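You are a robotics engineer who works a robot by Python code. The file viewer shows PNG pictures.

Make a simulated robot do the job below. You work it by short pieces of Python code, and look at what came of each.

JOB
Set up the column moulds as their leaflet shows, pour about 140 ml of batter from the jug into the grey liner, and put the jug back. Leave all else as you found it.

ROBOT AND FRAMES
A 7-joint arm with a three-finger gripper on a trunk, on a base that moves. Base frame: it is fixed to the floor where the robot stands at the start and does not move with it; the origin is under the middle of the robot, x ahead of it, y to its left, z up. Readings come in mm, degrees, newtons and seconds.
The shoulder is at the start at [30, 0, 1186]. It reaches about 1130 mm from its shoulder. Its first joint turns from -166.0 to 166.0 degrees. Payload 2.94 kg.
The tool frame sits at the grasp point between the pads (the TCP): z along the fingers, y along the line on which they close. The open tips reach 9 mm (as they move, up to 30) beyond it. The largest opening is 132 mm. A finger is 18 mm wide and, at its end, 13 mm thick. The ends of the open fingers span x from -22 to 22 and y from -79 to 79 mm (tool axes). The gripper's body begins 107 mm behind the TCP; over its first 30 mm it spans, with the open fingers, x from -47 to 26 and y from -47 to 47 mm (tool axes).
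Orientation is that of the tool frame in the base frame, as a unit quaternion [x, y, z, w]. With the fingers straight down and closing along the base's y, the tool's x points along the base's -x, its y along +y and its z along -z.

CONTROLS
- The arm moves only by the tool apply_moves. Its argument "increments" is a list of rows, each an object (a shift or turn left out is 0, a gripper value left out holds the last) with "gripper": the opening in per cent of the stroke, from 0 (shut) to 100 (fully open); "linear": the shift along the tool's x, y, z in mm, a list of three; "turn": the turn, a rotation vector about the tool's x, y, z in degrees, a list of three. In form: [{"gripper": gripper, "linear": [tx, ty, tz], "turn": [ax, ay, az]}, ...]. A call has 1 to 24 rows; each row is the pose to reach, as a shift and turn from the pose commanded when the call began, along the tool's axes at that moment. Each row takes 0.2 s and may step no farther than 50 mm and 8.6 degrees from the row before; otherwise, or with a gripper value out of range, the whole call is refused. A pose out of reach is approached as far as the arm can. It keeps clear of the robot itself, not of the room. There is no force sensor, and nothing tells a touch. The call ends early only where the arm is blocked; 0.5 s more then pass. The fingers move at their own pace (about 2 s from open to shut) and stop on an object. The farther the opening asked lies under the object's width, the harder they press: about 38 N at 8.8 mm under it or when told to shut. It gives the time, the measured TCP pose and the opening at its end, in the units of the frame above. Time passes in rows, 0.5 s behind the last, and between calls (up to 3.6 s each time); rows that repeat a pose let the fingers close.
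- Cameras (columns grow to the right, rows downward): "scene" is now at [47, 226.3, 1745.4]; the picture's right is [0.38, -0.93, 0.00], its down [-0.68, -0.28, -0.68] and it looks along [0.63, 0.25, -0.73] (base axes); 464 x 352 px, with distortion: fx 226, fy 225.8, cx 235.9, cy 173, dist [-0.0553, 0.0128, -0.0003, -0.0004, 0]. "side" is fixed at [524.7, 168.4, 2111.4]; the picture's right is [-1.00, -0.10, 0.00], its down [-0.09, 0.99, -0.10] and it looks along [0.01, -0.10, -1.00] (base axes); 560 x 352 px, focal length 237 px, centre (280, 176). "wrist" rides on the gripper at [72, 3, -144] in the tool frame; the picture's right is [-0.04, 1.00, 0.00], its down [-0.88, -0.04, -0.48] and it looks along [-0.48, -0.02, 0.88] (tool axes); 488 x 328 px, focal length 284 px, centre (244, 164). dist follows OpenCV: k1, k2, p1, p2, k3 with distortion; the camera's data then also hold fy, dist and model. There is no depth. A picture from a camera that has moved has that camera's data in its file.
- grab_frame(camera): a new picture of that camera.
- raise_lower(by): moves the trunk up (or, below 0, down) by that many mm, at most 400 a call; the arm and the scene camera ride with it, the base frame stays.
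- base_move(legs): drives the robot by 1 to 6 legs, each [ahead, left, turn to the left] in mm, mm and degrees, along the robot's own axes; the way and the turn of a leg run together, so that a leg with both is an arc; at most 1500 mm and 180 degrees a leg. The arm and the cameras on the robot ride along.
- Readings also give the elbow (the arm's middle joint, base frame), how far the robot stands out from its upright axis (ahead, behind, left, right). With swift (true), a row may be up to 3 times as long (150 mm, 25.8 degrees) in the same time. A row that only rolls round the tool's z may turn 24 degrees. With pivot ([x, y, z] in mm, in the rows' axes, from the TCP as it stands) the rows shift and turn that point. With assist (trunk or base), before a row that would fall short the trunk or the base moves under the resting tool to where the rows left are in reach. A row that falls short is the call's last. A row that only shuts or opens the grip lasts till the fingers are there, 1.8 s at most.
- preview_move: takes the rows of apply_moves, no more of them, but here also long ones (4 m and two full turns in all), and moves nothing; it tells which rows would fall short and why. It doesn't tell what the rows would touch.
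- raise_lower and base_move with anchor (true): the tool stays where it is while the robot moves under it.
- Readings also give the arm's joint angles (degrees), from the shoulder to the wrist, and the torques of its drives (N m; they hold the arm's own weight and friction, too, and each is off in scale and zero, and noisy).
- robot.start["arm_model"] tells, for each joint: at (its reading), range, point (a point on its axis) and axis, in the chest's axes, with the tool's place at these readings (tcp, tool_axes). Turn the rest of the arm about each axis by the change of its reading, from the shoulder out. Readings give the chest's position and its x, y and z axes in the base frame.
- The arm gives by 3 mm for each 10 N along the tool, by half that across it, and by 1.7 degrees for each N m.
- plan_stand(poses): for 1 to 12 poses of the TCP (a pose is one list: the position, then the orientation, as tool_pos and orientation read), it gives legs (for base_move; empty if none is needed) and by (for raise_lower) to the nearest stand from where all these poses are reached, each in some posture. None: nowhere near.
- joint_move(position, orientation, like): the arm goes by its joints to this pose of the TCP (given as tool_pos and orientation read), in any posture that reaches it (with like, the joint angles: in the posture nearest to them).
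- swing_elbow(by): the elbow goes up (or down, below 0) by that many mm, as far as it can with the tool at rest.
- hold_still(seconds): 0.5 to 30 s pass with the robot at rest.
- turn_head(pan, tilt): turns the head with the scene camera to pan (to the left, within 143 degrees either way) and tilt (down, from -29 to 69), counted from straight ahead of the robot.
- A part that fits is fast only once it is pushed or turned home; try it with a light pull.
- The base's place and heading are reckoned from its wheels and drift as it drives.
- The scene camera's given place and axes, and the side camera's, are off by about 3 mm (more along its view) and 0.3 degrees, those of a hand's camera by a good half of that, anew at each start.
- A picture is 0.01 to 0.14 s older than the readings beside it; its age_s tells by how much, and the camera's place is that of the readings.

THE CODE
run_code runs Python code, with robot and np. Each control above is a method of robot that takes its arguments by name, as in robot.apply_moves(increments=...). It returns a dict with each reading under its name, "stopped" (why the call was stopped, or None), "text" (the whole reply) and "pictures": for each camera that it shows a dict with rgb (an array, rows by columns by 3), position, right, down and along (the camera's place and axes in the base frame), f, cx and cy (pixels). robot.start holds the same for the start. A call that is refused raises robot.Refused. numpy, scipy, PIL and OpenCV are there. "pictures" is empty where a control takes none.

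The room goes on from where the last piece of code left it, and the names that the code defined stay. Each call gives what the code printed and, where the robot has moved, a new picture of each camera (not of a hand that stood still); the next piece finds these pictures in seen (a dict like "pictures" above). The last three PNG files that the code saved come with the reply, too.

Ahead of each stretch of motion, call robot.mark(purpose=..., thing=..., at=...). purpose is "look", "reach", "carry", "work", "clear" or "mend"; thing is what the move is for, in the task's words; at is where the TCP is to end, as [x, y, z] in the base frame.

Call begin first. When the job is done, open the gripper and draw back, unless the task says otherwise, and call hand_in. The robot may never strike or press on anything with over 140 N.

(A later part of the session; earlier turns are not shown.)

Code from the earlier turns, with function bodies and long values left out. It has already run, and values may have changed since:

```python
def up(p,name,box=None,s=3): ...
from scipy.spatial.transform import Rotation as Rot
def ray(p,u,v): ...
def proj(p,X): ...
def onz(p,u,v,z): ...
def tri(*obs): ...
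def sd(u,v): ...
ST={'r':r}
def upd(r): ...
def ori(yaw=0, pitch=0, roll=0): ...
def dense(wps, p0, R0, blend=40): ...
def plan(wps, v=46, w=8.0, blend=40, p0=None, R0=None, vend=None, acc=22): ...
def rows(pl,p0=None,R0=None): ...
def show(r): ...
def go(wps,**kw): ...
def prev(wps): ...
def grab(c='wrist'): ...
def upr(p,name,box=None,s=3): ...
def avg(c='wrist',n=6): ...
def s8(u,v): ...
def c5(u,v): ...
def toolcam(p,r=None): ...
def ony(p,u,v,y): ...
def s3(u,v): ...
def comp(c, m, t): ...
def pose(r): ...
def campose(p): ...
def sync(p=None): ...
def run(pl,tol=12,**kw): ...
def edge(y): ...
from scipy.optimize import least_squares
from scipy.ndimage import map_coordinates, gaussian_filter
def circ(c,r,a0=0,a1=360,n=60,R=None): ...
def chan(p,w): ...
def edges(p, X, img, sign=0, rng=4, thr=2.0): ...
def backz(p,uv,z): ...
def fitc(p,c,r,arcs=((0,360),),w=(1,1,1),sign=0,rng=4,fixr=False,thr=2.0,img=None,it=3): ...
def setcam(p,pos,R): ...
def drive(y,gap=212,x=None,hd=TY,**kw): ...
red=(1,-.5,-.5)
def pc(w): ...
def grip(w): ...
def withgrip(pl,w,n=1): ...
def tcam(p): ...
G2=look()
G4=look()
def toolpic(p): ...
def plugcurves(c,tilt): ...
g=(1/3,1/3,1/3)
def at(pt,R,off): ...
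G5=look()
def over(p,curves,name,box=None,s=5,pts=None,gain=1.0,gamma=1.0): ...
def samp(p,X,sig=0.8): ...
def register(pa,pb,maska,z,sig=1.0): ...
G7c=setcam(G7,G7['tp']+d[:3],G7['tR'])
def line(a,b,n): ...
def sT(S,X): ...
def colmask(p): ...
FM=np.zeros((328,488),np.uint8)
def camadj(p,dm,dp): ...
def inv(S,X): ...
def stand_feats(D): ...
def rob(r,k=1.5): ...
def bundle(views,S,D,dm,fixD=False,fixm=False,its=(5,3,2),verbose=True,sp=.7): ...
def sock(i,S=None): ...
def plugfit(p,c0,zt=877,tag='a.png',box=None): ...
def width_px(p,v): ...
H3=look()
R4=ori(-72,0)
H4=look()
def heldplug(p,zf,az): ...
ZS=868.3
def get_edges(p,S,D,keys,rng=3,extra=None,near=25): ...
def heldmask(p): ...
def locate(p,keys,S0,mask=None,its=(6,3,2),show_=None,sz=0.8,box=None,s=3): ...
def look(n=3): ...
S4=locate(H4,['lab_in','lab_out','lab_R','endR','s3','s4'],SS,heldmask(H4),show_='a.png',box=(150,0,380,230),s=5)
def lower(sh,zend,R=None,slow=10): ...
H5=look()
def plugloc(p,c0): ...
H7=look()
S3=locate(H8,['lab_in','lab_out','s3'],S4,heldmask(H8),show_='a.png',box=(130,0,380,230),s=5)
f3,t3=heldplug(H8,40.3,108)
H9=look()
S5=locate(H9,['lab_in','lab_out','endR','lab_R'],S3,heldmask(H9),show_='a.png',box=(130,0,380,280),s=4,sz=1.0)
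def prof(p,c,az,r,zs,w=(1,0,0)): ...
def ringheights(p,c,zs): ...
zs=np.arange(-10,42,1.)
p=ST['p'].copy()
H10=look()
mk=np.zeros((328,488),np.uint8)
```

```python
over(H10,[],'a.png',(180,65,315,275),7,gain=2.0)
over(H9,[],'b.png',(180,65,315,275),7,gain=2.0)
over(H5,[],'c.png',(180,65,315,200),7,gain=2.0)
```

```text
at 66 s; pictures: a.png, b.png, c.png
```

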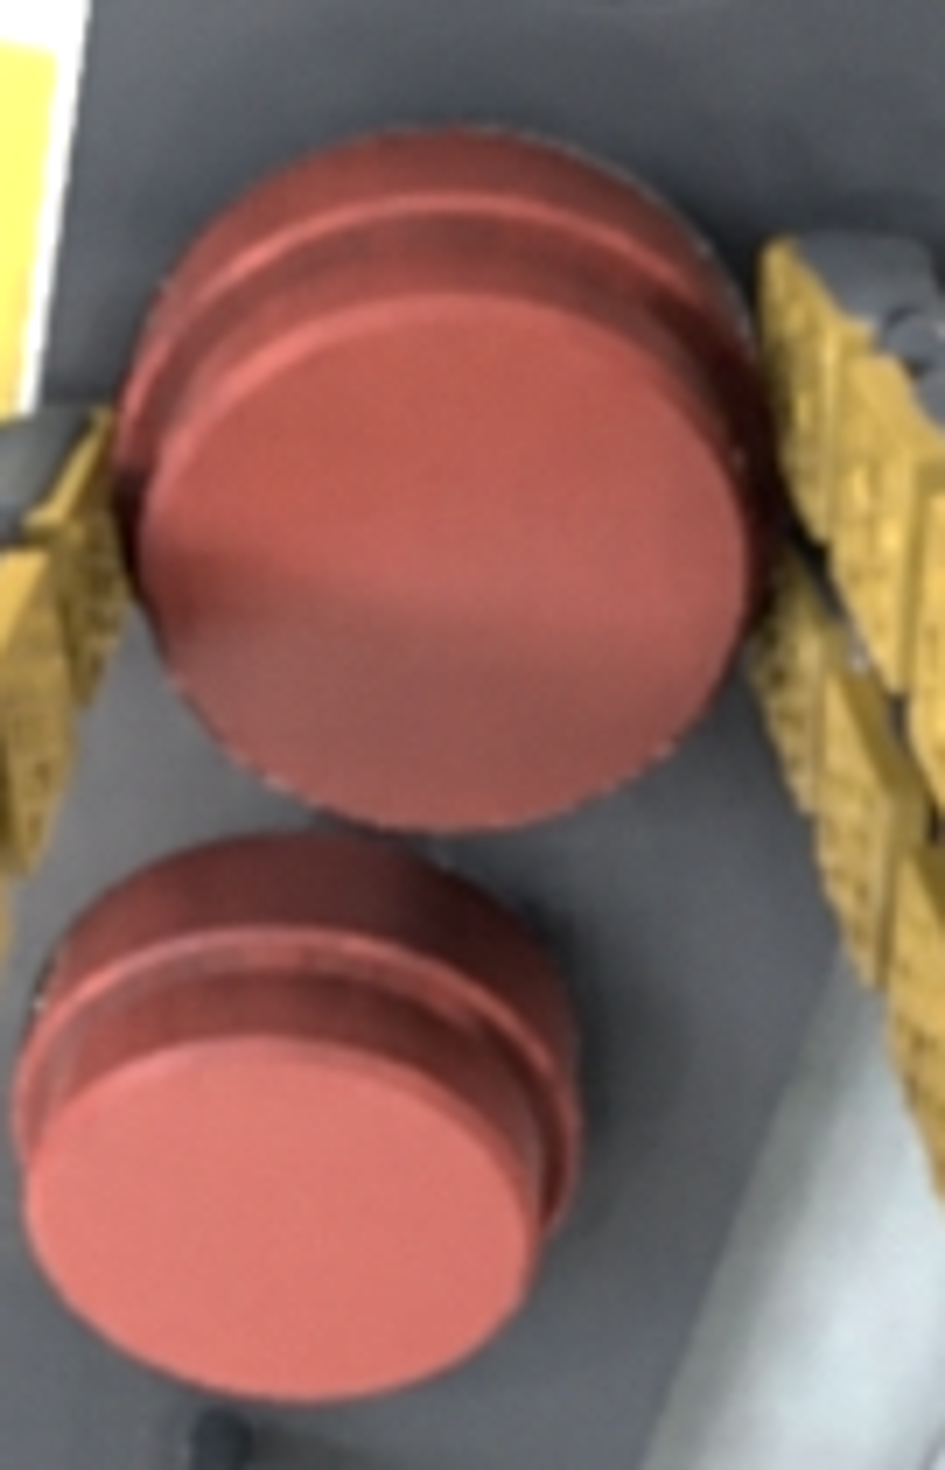

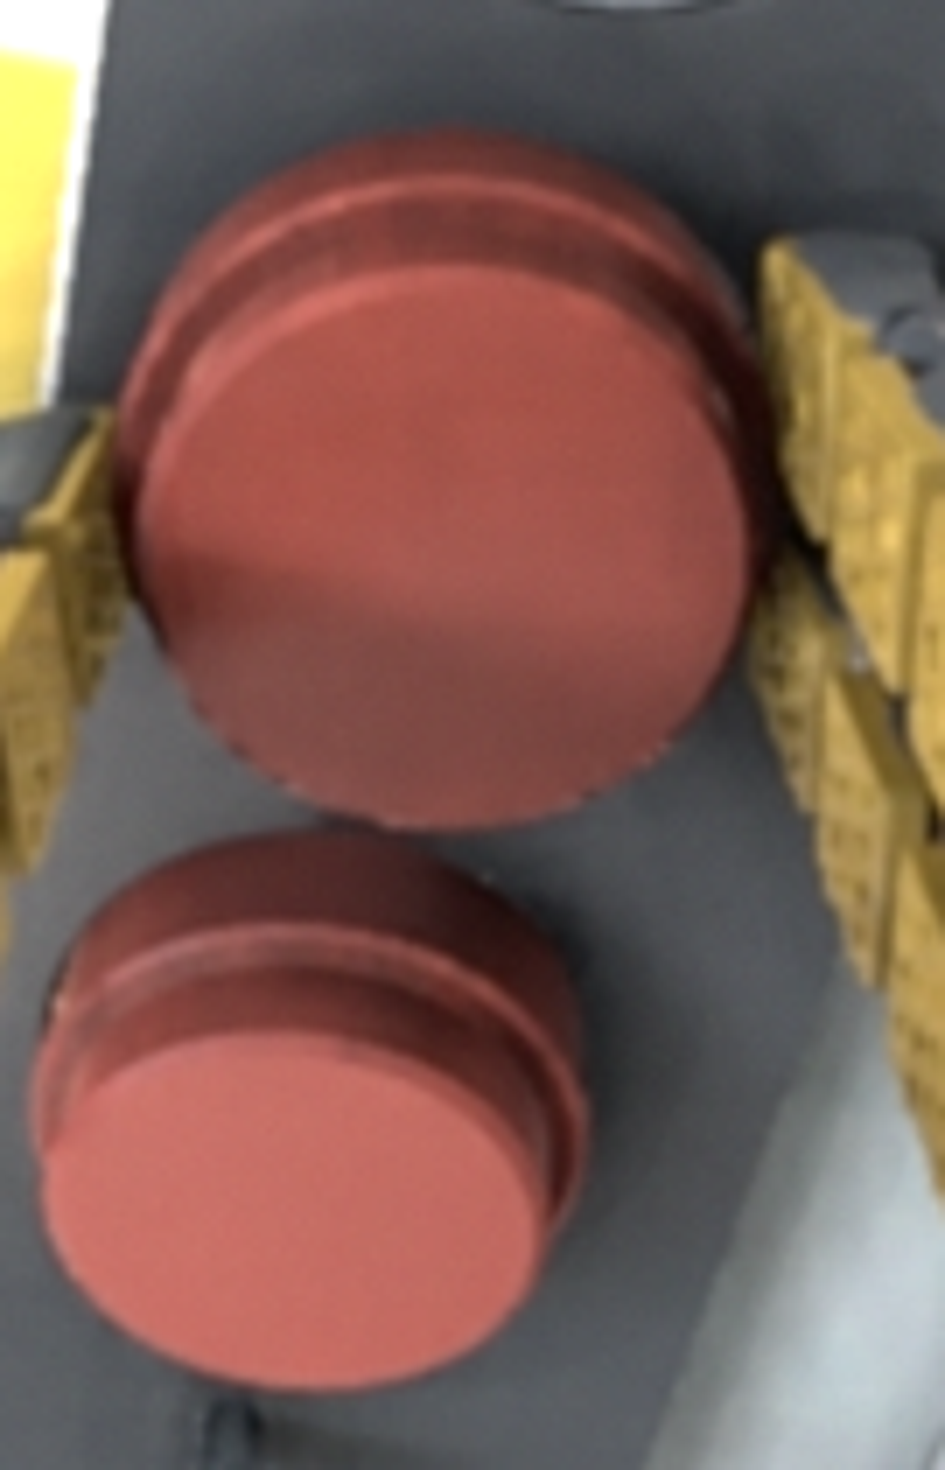

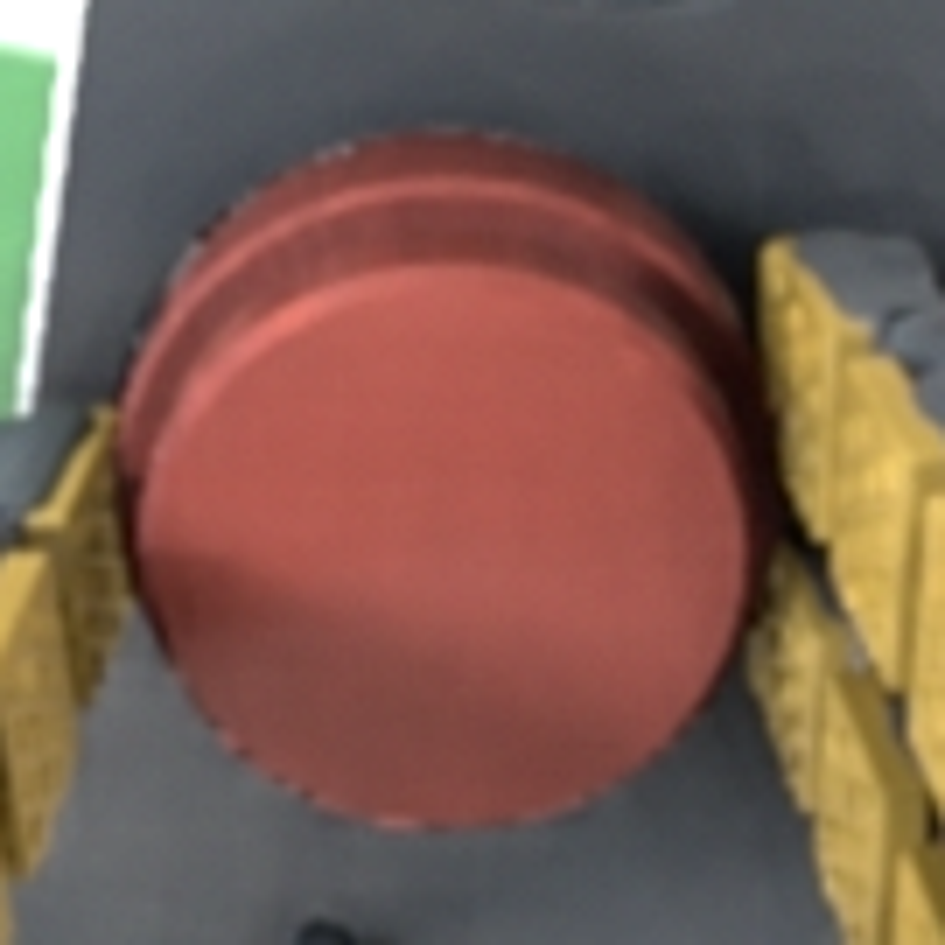

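```python
def ridge(p,X,img,rng=3,dark=True):
    uv=proj(p,X); t=np.gradient(uv,axis=0); n=np.stack([-t[:,1],t[:,0]],1); n/=np.linalg.norm(n,axis=1)[:,None]
    s=np.arange(-rng,rng+.01,.1); pts=uv[:,None]+s[None,:,None]*n[:,None]
    a=gaussian_filter(img,.6)-gaussian_filter(img,1.6); pr=map_coordinates(a,[pts[...,1]-.5,pts[...,0]-.5],order=3,mode='nearest')*(-1 if dark else 1)
    k=pr.argmax(1); ok=(k>0)&(k<len(s)-1)&(uv[:,1]>3); return (uv+s[k][:,None]*n)[ok]
def fitpts(p,E,z,r=None):
    B=backz(p,E,z)[:,:2]; c=B.mean(0)
    s=least_squares(lambda x:np.linalg.norm(B-x[:2],axis=1)-(r or x[2]),[*c,30],loss='soft_l1',f_scale=.3); return np.r_[s.x[:2],z],(r or s.x[2]),np.std(s.fun)
zt=ZS-H10['res'][2]; print('stand top tracked',zt)
S6=locate(H10,['lab_in','lab_out','lab_R'],S5,heldmask(H10),sz=.5)
c2=sock(2,S6)
for it in range(3):
    E=ridge(H10,circ(c2,30.7,175,400,50),chan(H10,g),4 if it==0 else 2); c2,r2,e=fitpts(H10,E,zt-3); 
print('socket2 dark ring',c2,r2,e,'model',sock(2,S6))
c3=c2+Rot.from_euler('z',S6[5],degrees=True).apply([0,-74,0]); c3[2]=zt; c4=c3+Rot.from_euler('z',S6[5],degrees=True).apply([0,-74,0])
print('socket3',c3,'tcp',H10['tp'])
f=fitc(H10,c3-[0,0,2],30,arcs=((50,165),),w=red,sign=-1,rng=4,fixr=True); print('held foot',f[0])
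over(H10,[circ(c2,r2),circ(c3,30.7),circ(c4,30.7)],'a.png',(180,0,335,275),5,gain=2.0,pts=E)
```

```text
stand top tracked 863.220042099672
stand [1069.59 -463.2   863.11   -0.14    0.46    3.15] {'lab_in': 23, 'lab_out': 15, 'lab_R': 4} rms 0.28
socket2 dark ring [1067.23 -425.26  860.22] 30.65234381932746 0.05494136944326138 model [1067.56 -426.24  863.02]
socket3 [1071.3  -499.15  863.22] tcp [1071.84 -499.76  895.5 ]
held foot [1071.19 -498.49  861.22]
at 66 s; pictures: a.png
```

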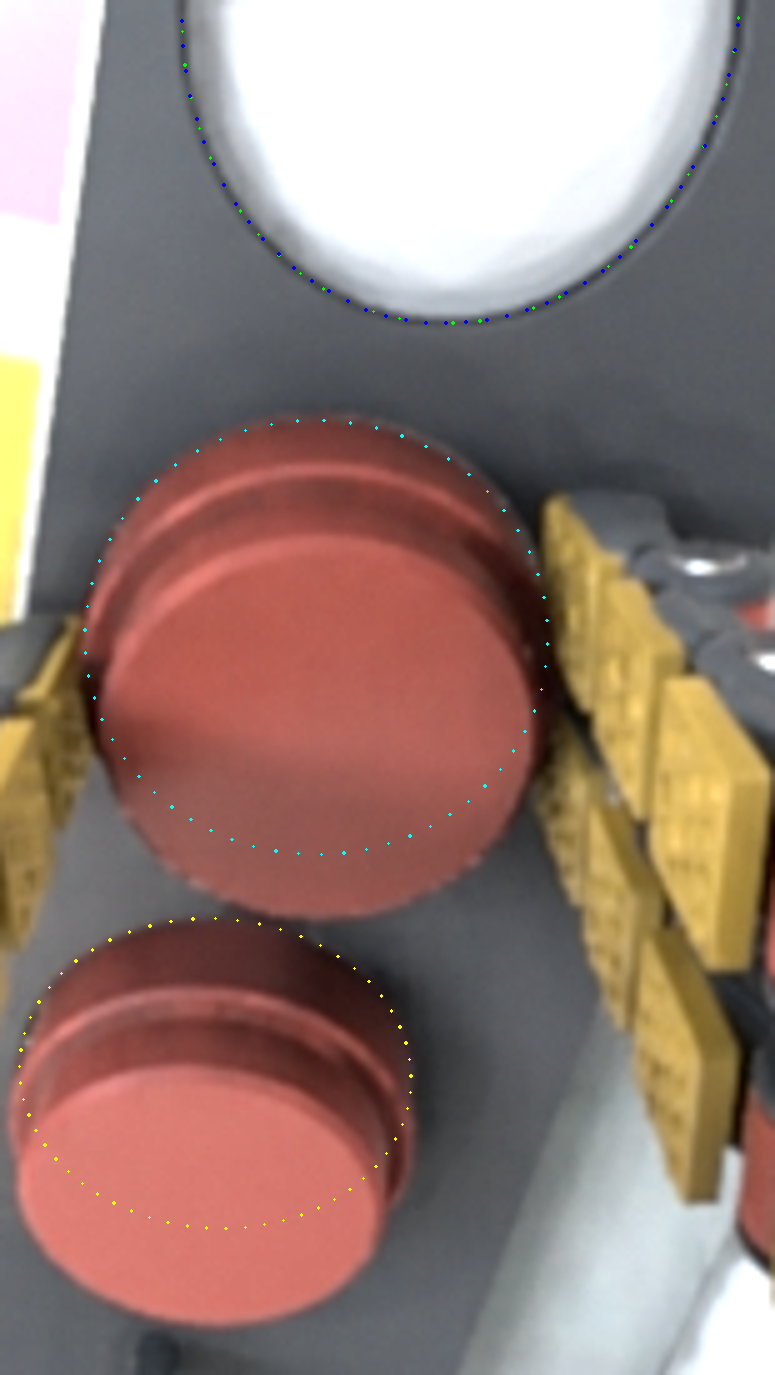

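```python
p=ST['p'].copy(); sh=np.array([0.3,-1.2,0])
run([(p+[0,0,4.5],R4,None),(p+sh+[0,0,6],R4,None),(p+sh+[0,0,3],R4,None),(p+sh+[0,0,0],R4,None)])
H11=look()
print(register(H10,H11,mk>0,863.2))
print('true z',H11['tp'][2]+H11['res'][2])
over(H11,[],'a.png',(180,65,315,275),7,gain=2.0)
```

```text
t 67.3 pos [1076.8, -497.9, 900.9] q [0.585, 0.811, 0.0, 0.002] w 59.1 J [15.3, 61.8, 19.5, 46.6, 0.0, 51.5, 60.4] T [-3.72, -33.87, -21.03, -11.44, 0.56, -0.83, 0.08] elbow [725.2, -427.0, 1394.1] base [281.0, -346.0, 4.1] trunk [-360.0, 180.0]  
res cam [ 5.02  1.97  5.24 -0.11 -0.3   0.39] tool [ 4.66  3.06  5.4  -0.13 -0.19  0.39] mean [ 3.42  2.73  1.56  0.2  -0.2   0.37]
(array([-0.07,  1.07,  0.23,  1.05,  0.77]), np.float64(2.175692522700415))
true z 900.8202364543511
at 67 s; pictures: scene, wrist, side, a.png
```

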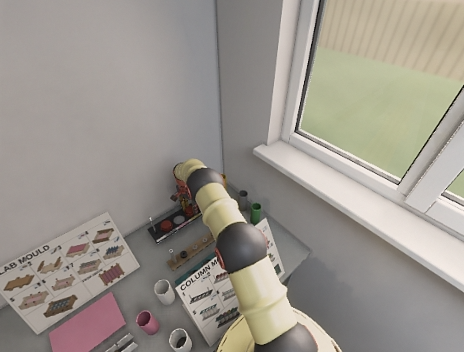

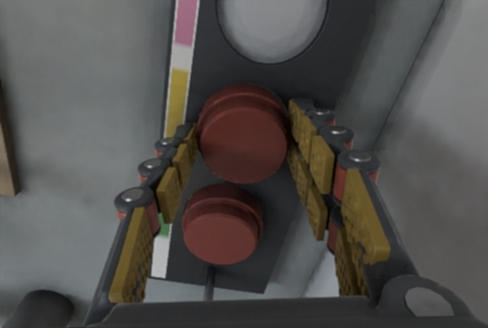

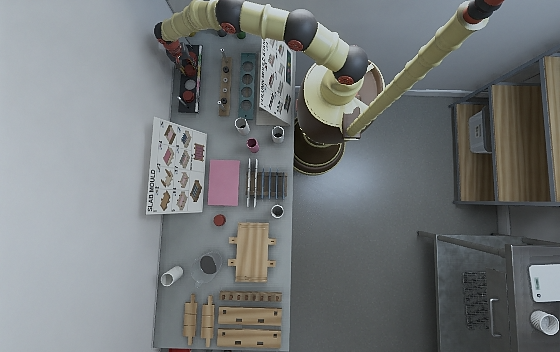

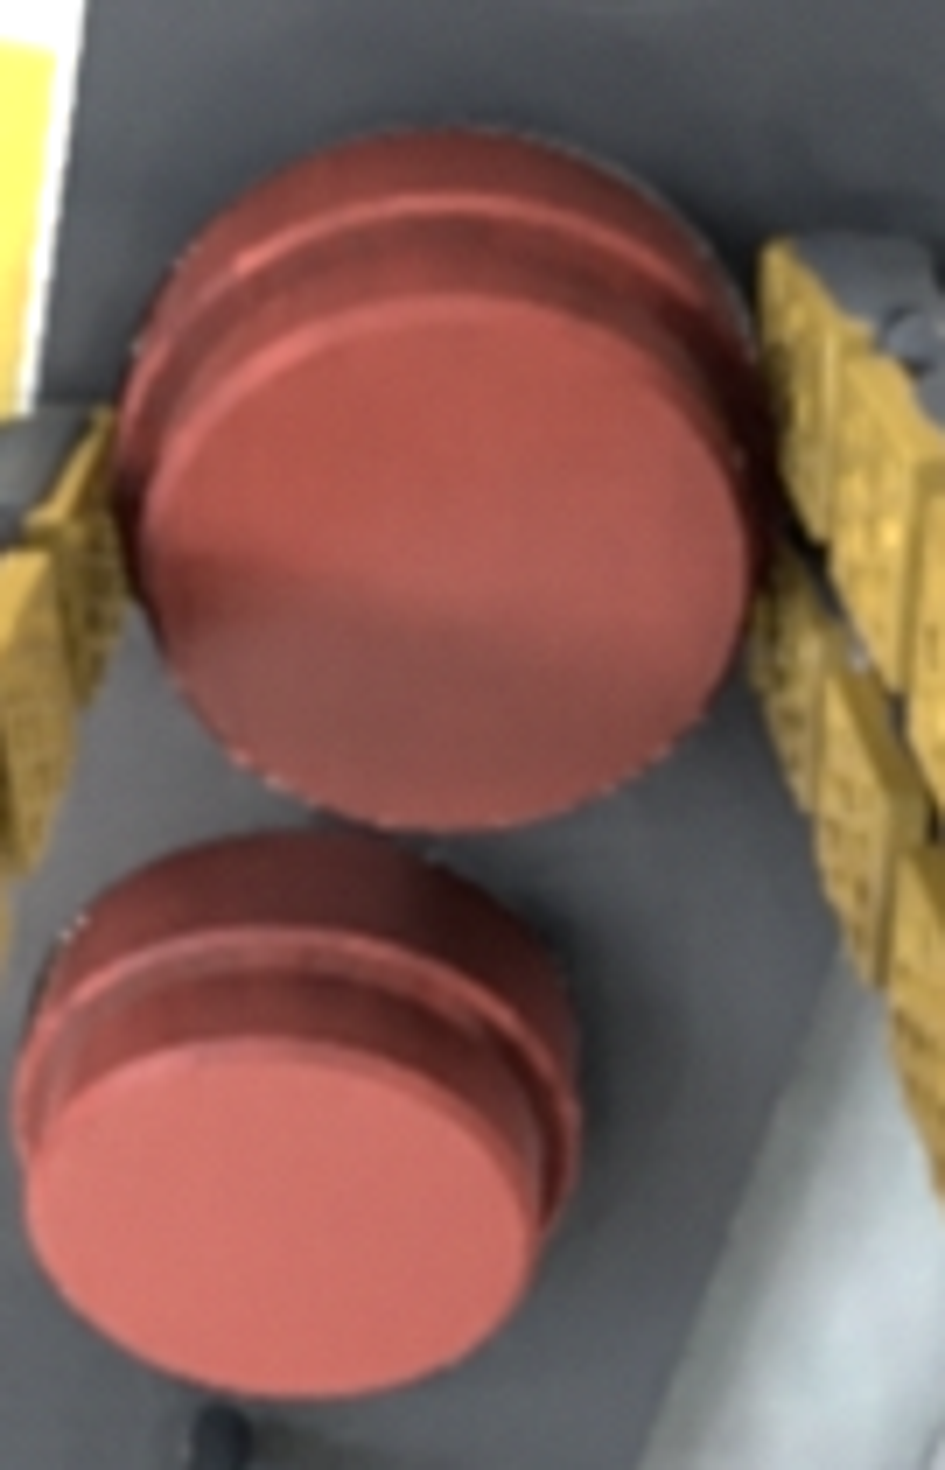

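```python
# plug shape: ring height, ring radius, top height, top near-edge radius, top silhouette radius ; foot radius 30.2
def pl_curves(ps,sh,az):
    R=Rot.from_rotvec(np.radians([ps[3],ps[4],0])); c=np.array(ps[:3]); hg,rg,H,rt,rs=sh
    return {'foot':circ(c,30.2,az-55,az+55,25,R),'ring':circ(c+R.apply([0,0,hg]),rg,az-65,az+65,25,R),'tn':circ(c+R.apply([0,0,H]),rt,az-65,az+65,25,R),'tf':circ(c+R.apply([0,0,H]),rs,az+115,az+245,25,R)}
def pl_edges(p,ps,sh,az,rng,skip=()):
    out=[]
    for k,X in pl_curves(ps,sh,az).items():
        if k in skip: continue
        uv=proj(p,X); t=np.gradient(uv,axis=0); n=np.stack([-t[:,1],t[:,0]],1); n/=np.linalg.norm(n,axis=1)[:,None]
        s=np.arange(-rng,rng+.01,.1); pts=uv[:,None]+s[None,:,None]*n[:,None]
        im=gaussian_filter(chan(p,red) if k in('foot','tf') else chan(p,(1,0,0)),.5)
        pr=map_coordinates(im,[pts[...,1]-.5,pts[...,0]-.5],order=3,mode='nearest'); gr=np.gradient(pr,axis=1)*10
        gr=gr if k=='ring' else -gr     # ring: step from dark ledge to its bright outer edge
        j=gr.argmax(1)
        for i in range(len(X)):
            if j[i] in(0,len(s)-1) or gr[i,j[i]]<1.2 or FM2[int(np.clip(uv[i,1],0,327)),int(np.clip(uv[i,0],0,487))]: continue
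            out.append((k,i,uv[i]+s[j[i]]*n[i],n[i]))
    return out
FM2=np.zeros_like(FM)
def pl_fit(items,sh,fixsh=False,its=(4,2.5,1.5)):
    # items: (pic, pose0, prior sigmas, skip)
    x=np.r_[sh,np.concatenate([it[1] for it in items])]; x0=x.copy(); sg=np.r_[[1e-3 if fixsh else 5]*5,np.concatenate([it[2] for it in items])]
    azs=[np.degrees(np.arctan2(*(it[0]['position']-np.array(it[1][:3]))[[1,0]])) for it in items]
    for rng in its:
        E=[pl_edges(it[0],x[5+5*i:10+5*i],x[:5],azs[i],rng,it[3]) for i,it in enumerate(items)]
        def f(x):
            o=[(x-x0)/sg]
            for i,it in enumerate(items):
                C=pl_curves(x[5+5*i:10+5*i],x[:5],azs[i]); X=np.array([C[k][j] for k,j,_,_ in E[i]])
                o.append(rob(np.sum((proj(it[0],X)-np.array([e[2] for e in E[i]]))*np.array([e[3] for e in E[i]]),1)/.7,rng/2))
            return np.concatenate(o)
        x=least_squares(f,x).x
    return x,E,azs
lv=[5,5,5,.05,.05]; fr=[5,5,5,10,10]
def tl(az_cam,deg): a=np.radians(az_cam+180); return list(deg*np.array([-np.sin(a),np.cos(a)]))
items=[(toolpic(G2),[0,0,-43,0,0],lv,()),(toolpic(H3),[1,0,-39,0,0],lv,()),(toolpic(H7),[0.5,0,-39,0,0],lv,()),(toolpic(G5),[-5,0,-42,0,20],fr,()),(toolpic(G4),[-5,0,-42,0,20],fr,()),
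       (toolpic(H4),[0,0,-39,0,2],fr,()),(toolpic(H9),[0,0,-39,0,2],fr,()),(toolpic(H11),[-1,0,-39,0,7],fr,()),(H11,[1075.3,-573,863,*tl(105,3)],fr,())]
x,E,azs=pl_fit(items,[16,29,29,27,27])
print('shape',x[:5])
for i,nm in enumerate(['G2','H3','H7','G5','G4','H4','H9','H11','plug2']): print(nm,x[5+5*i:10+5*i],len(E[i]))
over(H11,list(pl_curves(x[-5:],x[:5],azs[-1]).values()),'a.png',(175,175,275,275),10,gain=2.0,pts=[e[2] for e in E[-1]])
over(items[3][0],list(pl_curves(x[20:25],x[:5],azs[3]).values()),'b.png',(185,70,305,190),8,gain=2.0,pts=[e[2] for e in E[3]])
over(items[2][0],list(pl_curves(x[15:20],x[:5],azs[2]).values()),'c.png',(185,70,305,190),8,gain=1.5,pts=[e[2] for e in E[2]])
```

```text
shape [17.45 29.33 28.54 26.85 25.92]
G2 [ -1.05  -0.36 -43.43  -0.     0.  ] 92
H3 [  0.57   0.16 -38.79  -0.    -0.  ] 95
H7 [  0.14   0.09 -38.49  -0.    -0.01] 97
G5 [ -5.65  -0.8  -42.    -2.2   18.89] 97
G4 [ -5.59  -0.71 -41.94  -2.2   18.77] 93
H4 [ -0.06  -0.24 -37.65  -0.87   0.6 ] 98
H9 [ -0.77  -0.1  -36.9   -0.7    1.54] 95
H11 [ -1.33  -0.33 -36.88  -1.18   5.99] 98
plug2 [1076.59 -575.9   857.66    4.55   -1.32] 99
at 67 s; pictures: a.png, b.png, c.png
```

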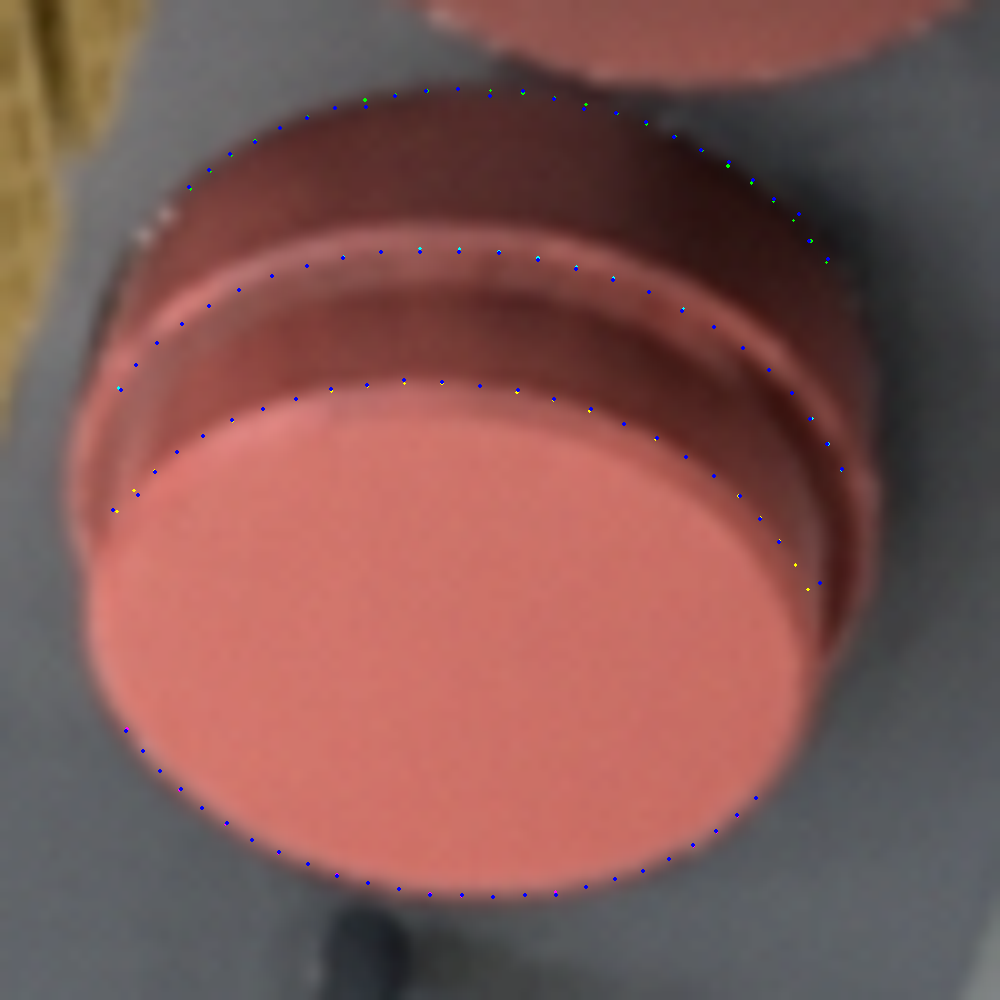

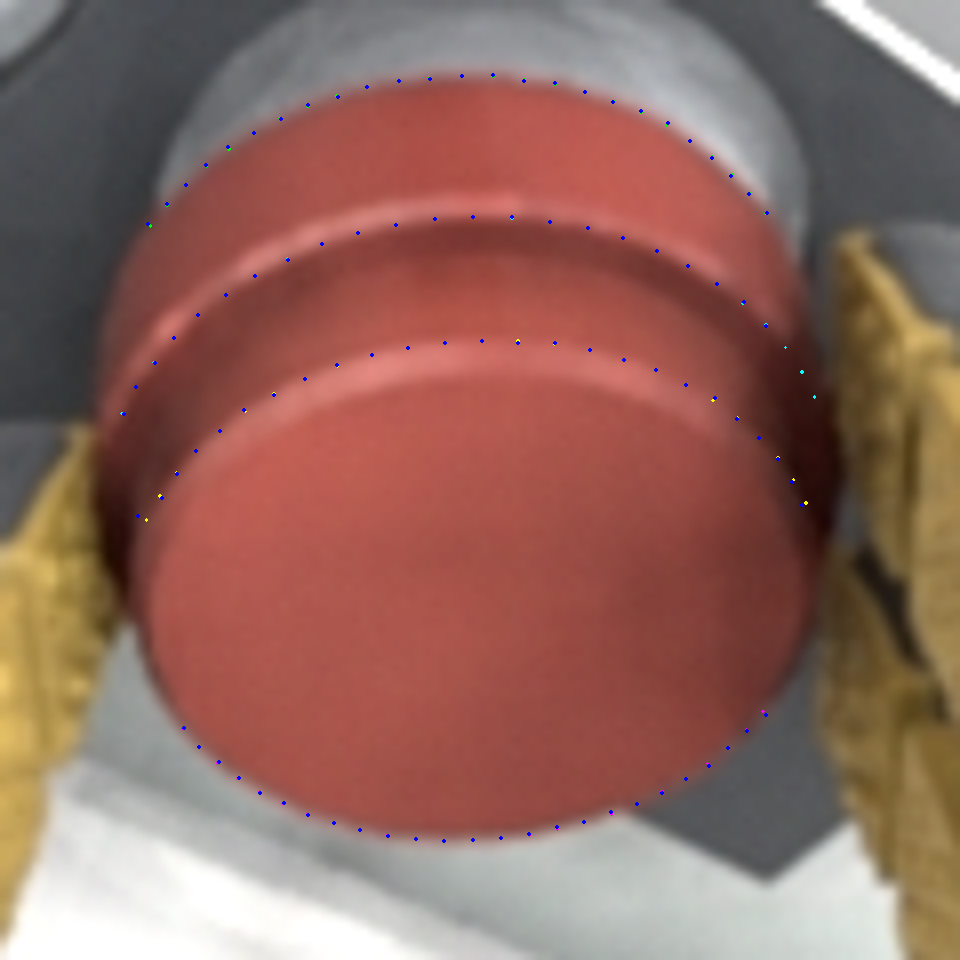

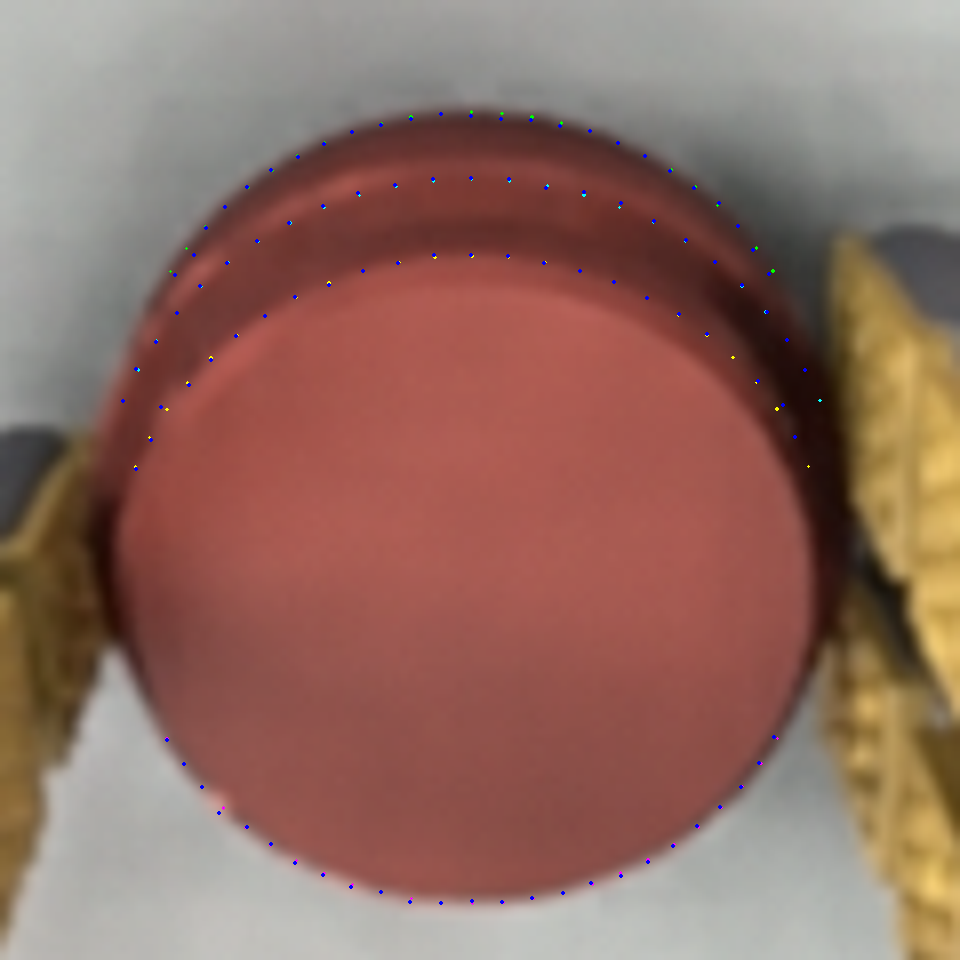

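```python
SH=x[:5].copy()
def plugpose(p,p0,skip=()):
    x,E,az=pl_fit([(p,p0,fr,skip)],SH,True); return x[5:]
robot.mark(purpose="mend", thing="red plug caught on the rim of socket 3", at=[1072,-501,897])
p=ST['p'].copy(); fw=np.array([0.309,-0.951,0])
run([(p+[0,0,4],R4,None),(p+[0,0,7]+fw*1.0,R4,None),(p+[0,0,7.5]+fw*3,R4,None),(p+[0,0,3]+fw*2.5,R4,None),(p+[0,0,-2]+fw*1.2,R4,None)])
H12=look()
print(register(H10,H12,mk>0,863.2), H12['tp']-H10['tp'])
print('true z',H12['tp'][2]+H12['res'][2], plugpose(toolpic(H12),[-1,0,-37,0,3],('foot',)))
over(H12,[],'a.png',(180,65,315,275),7,gain=2.0)
```

```text
t 68.6 pos [1076.9, -497.5, 897.7] q [0.585, 0.811, -0.001, 0.003] w 59.1 J [15.3, 62.0, 19.5, 46.6, -0.2, 51.3, 60.6] T [-2.5, -34.68, -20.55, -10.7, 0.02, -0.98, -0.13] elbow [725.9, -429.5, 1391.9] base [281.0, -346.0, 4.1] trunk [-360.0, 180.0]  
res cam [ 4.18  3.94  5.04 -0.23 -0.2   0.13] tool [ 4.39  4.61  4.2  -0.29 -0.21  0.39] mean [ 3.72  2.79  2.24  0.13 -0.17  0.34]
(array([-0.5 ,  1.63,  0.62,  1.04,  0.62]), np.float64(3.3154200756215526)) [ 0.67 -2.34 -2.  ]
true z 898.1186141749779 [ -0.48  -0.22 -37.34  -0.9    2.5 ]
at 69 s; pictures: scene, wrist, side, a.png
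```

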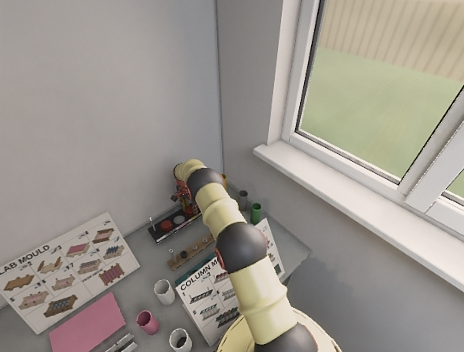

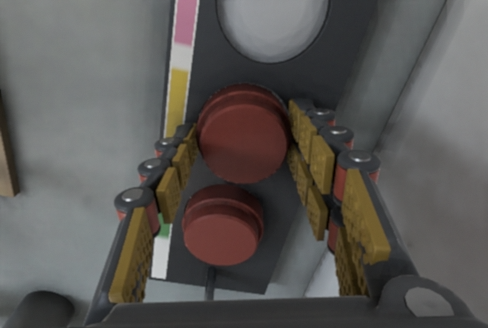

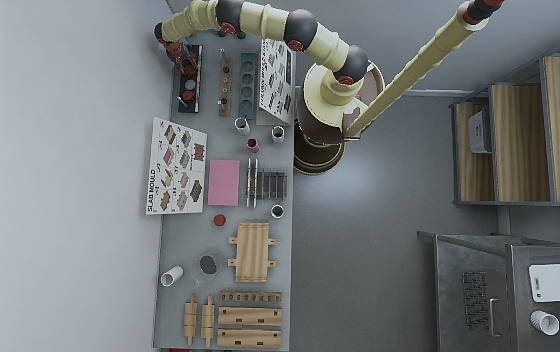

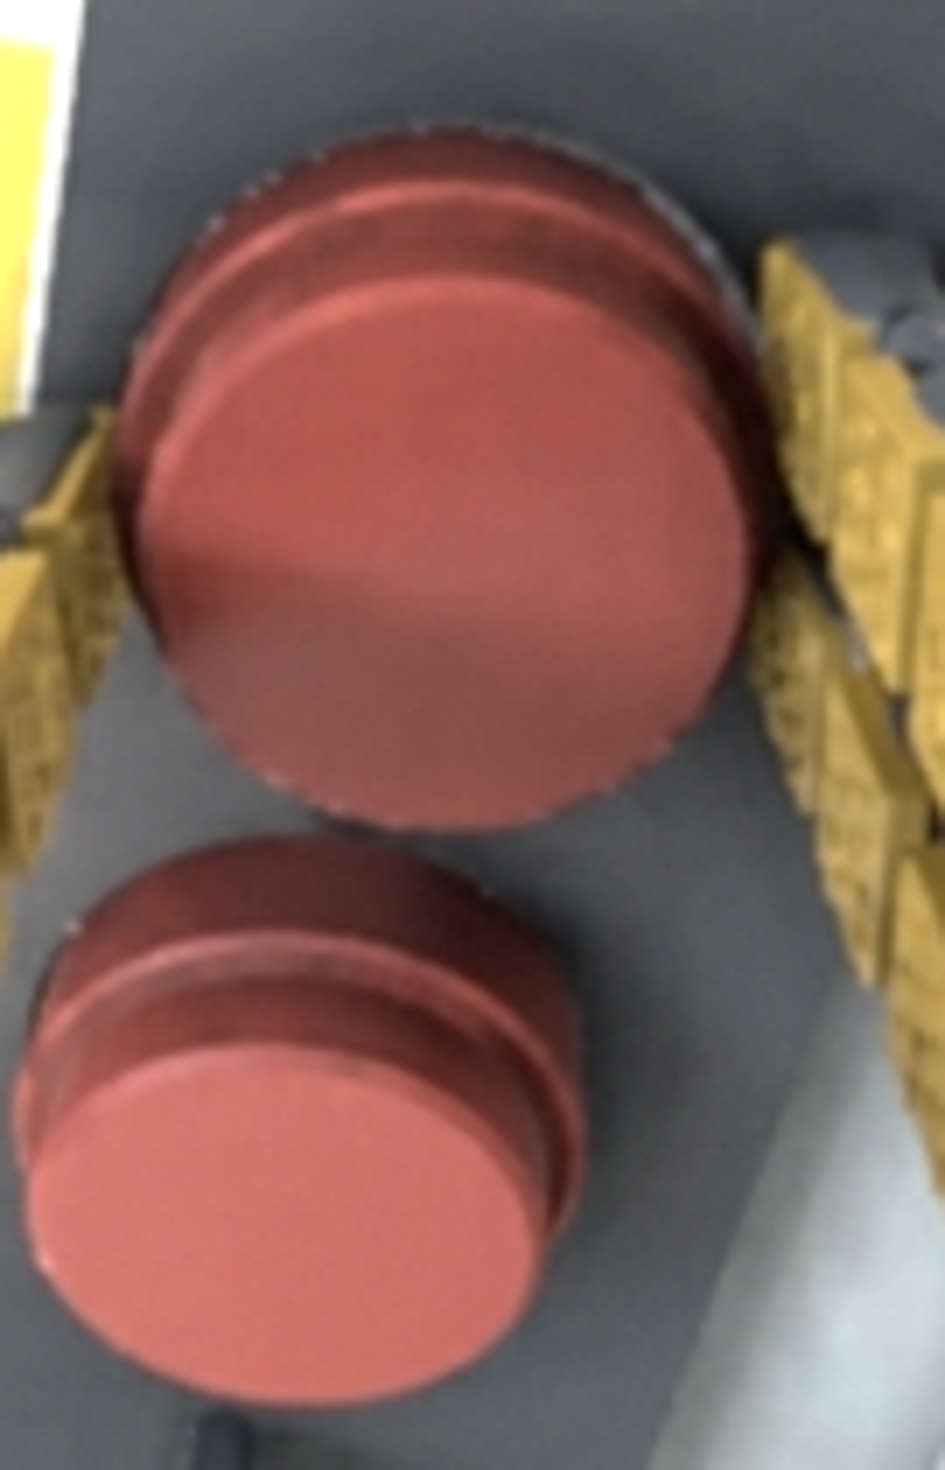

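```python
p=ST['p'].copy()
robot.mark(purpose="mend", thing="red plug caught on the rim of socket 4", at=[1078,-575,905])
pl=[(p+[0,0,4.5],R4,pc(74)),(p+[0,0,4.5],R4,pc(73))][:1]+grip(74)
pl=[(p+[0,0,4],R4,None),(p+[0,0,4],R4,pc(74))]
pl+=plan([((1072.5,-502,945),R4),((1077,-574,945),R4),((1077,-574.5,932),R4)],p0=p+[0,0,4],blend=15)
run(pl)
H13=look(); up(H13,'a.png')
S7=locate(H13,['lab_in','lab_out','lab_R','endR'],S4,heldmask(H13))
for i in (3,4):
    k=sock(i,S7); print(i,k,plugpose(H13,[k[0],k[1],k[2]-5,0,0],('foot',) if i==4 else ('foot','ring','tn')))
```

```text
t 71.0 pos [1081.5, -569.8, 931.4] q [0.586, 0.81, 0.004, 0.002] w 73.9 J [20.5, 62.8, 16.7, 44.0, 0.5, 55.9, 55.0] T [-2.68, -40.89, -26.29, -13.8, -0.06, 0.19, -0.01] elbow [719.6, -465.2, 1398.2] base [281.0, -346.0, 4.1] trunk [-360.0, 180.0]  
res cam [ 3.13  5.17 -0.48  0.33 -0.31  0.25] tool [ 4.5   4.7  -0.6   0.24 -0.45  0.23] mean [ 3.69  3.04  1.91  0.11 -0.17  0.29]
stand [1070.9  -465.1   868.74   -0.13    0.51    3.3 ] {'lab_in': 16, 'lab_out': 18, 'endR': 15} rms 0.15
3 [1073.04 -502.05  868.83] [1073.21 -502.63  865.57    1.12    2.59]
4 [1077.3  -575.95  869.  ] [1077.95 -576.25  862.77    4.81   -1.2 ]
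at 71 s; pictures: scene, wrist, side, a.png
```

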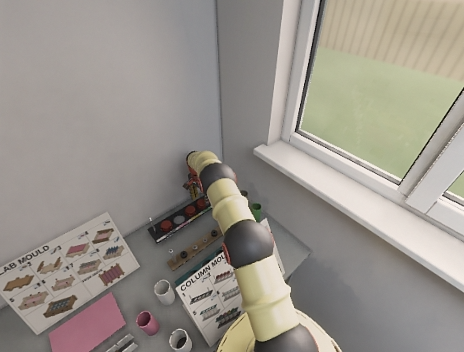

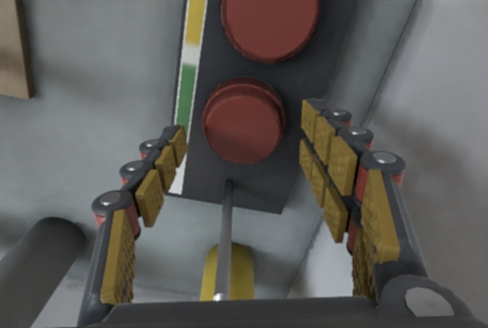

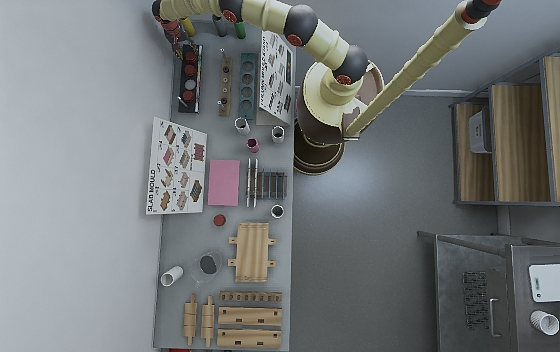

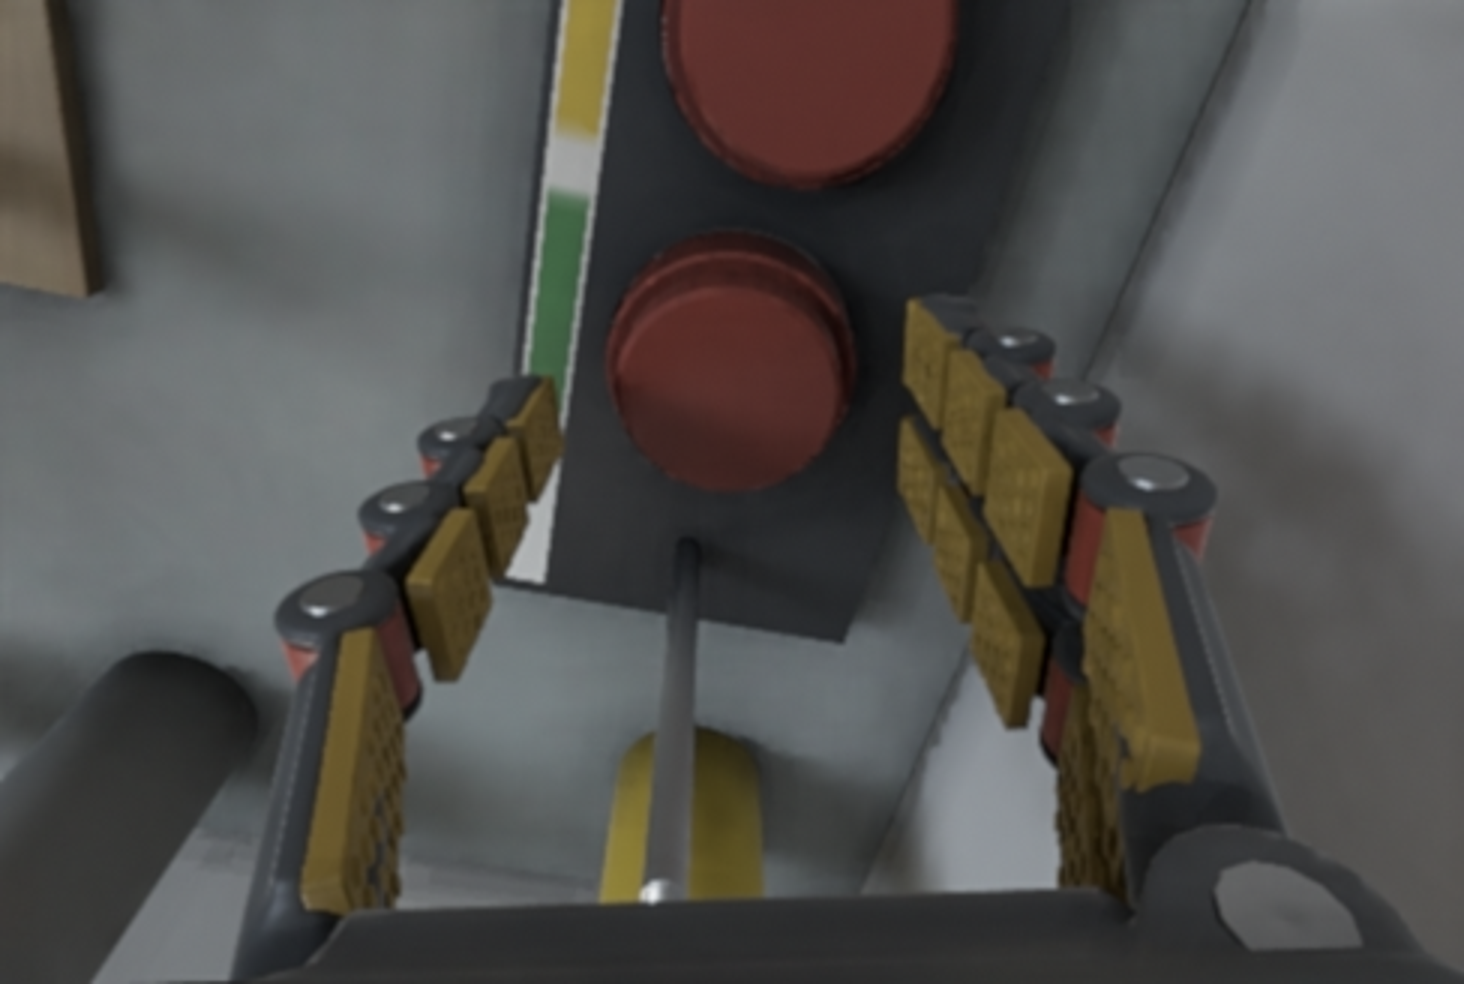

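```python
H13=look(8)
over(H13,[],'a.png',(190,0,330,175),8,gain=2.4)
k=sock(3,S7); 
t=fitc(H13,k+[0,0,22],26.5,arcs=((200,370),),w=(1,0,0),sign=-1,rng=3); f=fitc(H13,k+[0,0,10],30.2,arcs=((200,370),),w=red,sign=-1,rng=3)
print(k,t[:2],f[:2])
```

```text
res cam [ 3.13  5.17 -0.48  0.33 -0.31  0.25] tool [ 4.5   4.7  -0.6   0.24 -0.45  0.23] mean [ 3.88  3.53  2.06  0.12 -0.19  0.29]
[1073.04 -502.05  868.83] (array([1073.12, -502.21,  890.83]), 25.674773917303934) (array([1073.53, -502.3 ,  878.83]), 30.1168893611437)
at 71 s; pictures: a.png
```

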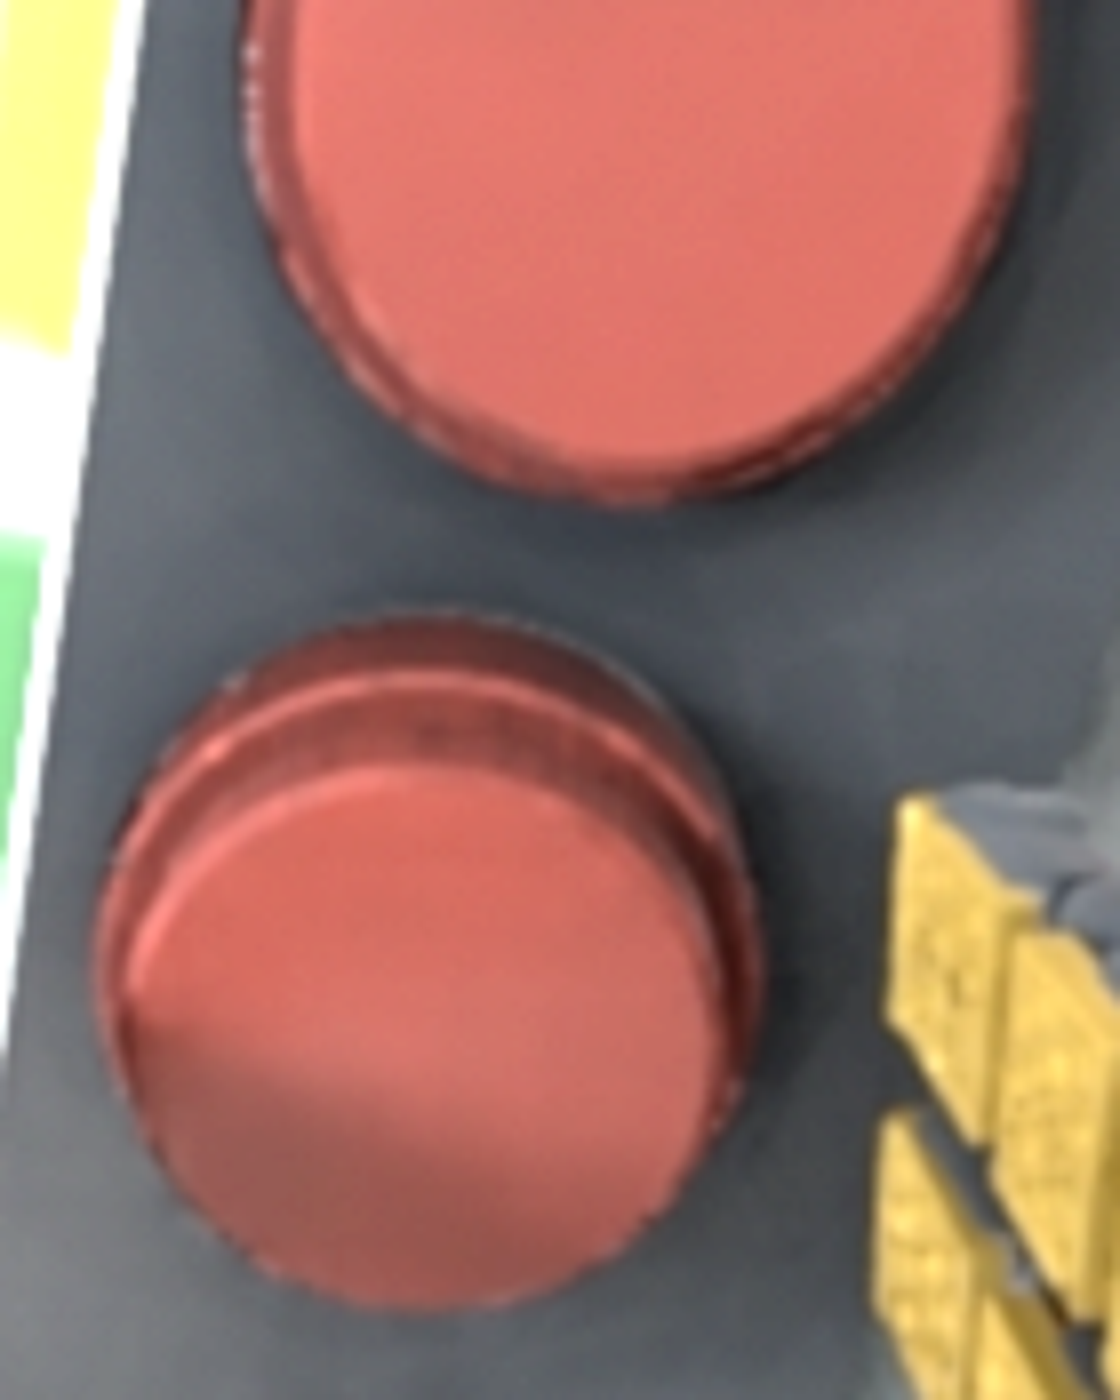

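```python
q=np.array([1077.6,-577.6,903.5])
pl=withgrip(plan([(q,R4)],acc=12),46)
pl+=[(q+[0,0,1.0]+fw*1.0,R4,None),(q+[0,0,1.0]+fw*2.8,R4,None),(q+[0,0,-3]+fw*2.3,R4,None),(q+[0,0,-7]+fw*1.0,R4,None)]
run(pl)
H14=look()
print('true z',H14['tp'][2]+H14['res'][2], plugpose(toolpic(H14),[-1,0,-40,0,3],('foot',)))
over(H14,[],'a.png',(180,0,330,200),7,gain=2.0)
```

```text
t 74.0 pos [1081.0, -574.2, 902.0] q [0.586, 0.81, -0.001, 0.0] w 59.3 J [20.6, 67.7, 15.3, 40.4, 0.0, 56.3, 55.0] T [-1.54, -36.91, -22.93, -12.6, -0.33, -1.89, -0.02] elbow [723.5, -466.8, 1367.6] base [281.0, -346.0, 4.1] trunk [-360.0, 180.0]  
res cam [ 4.01  5.05  4.9  -0.02  0.09  0.32] tool [ 3.09  4.35  5.5  -0.09  0.07  0.23] mean [ 4.15  3.64  2.9   0.11 -0.17  0.28]
true z 901.7001067466911 [ -2.36   0.81 -39.69   3.56   3.21]
at 74 s; pictures: scene, wrist, side, a.png
```

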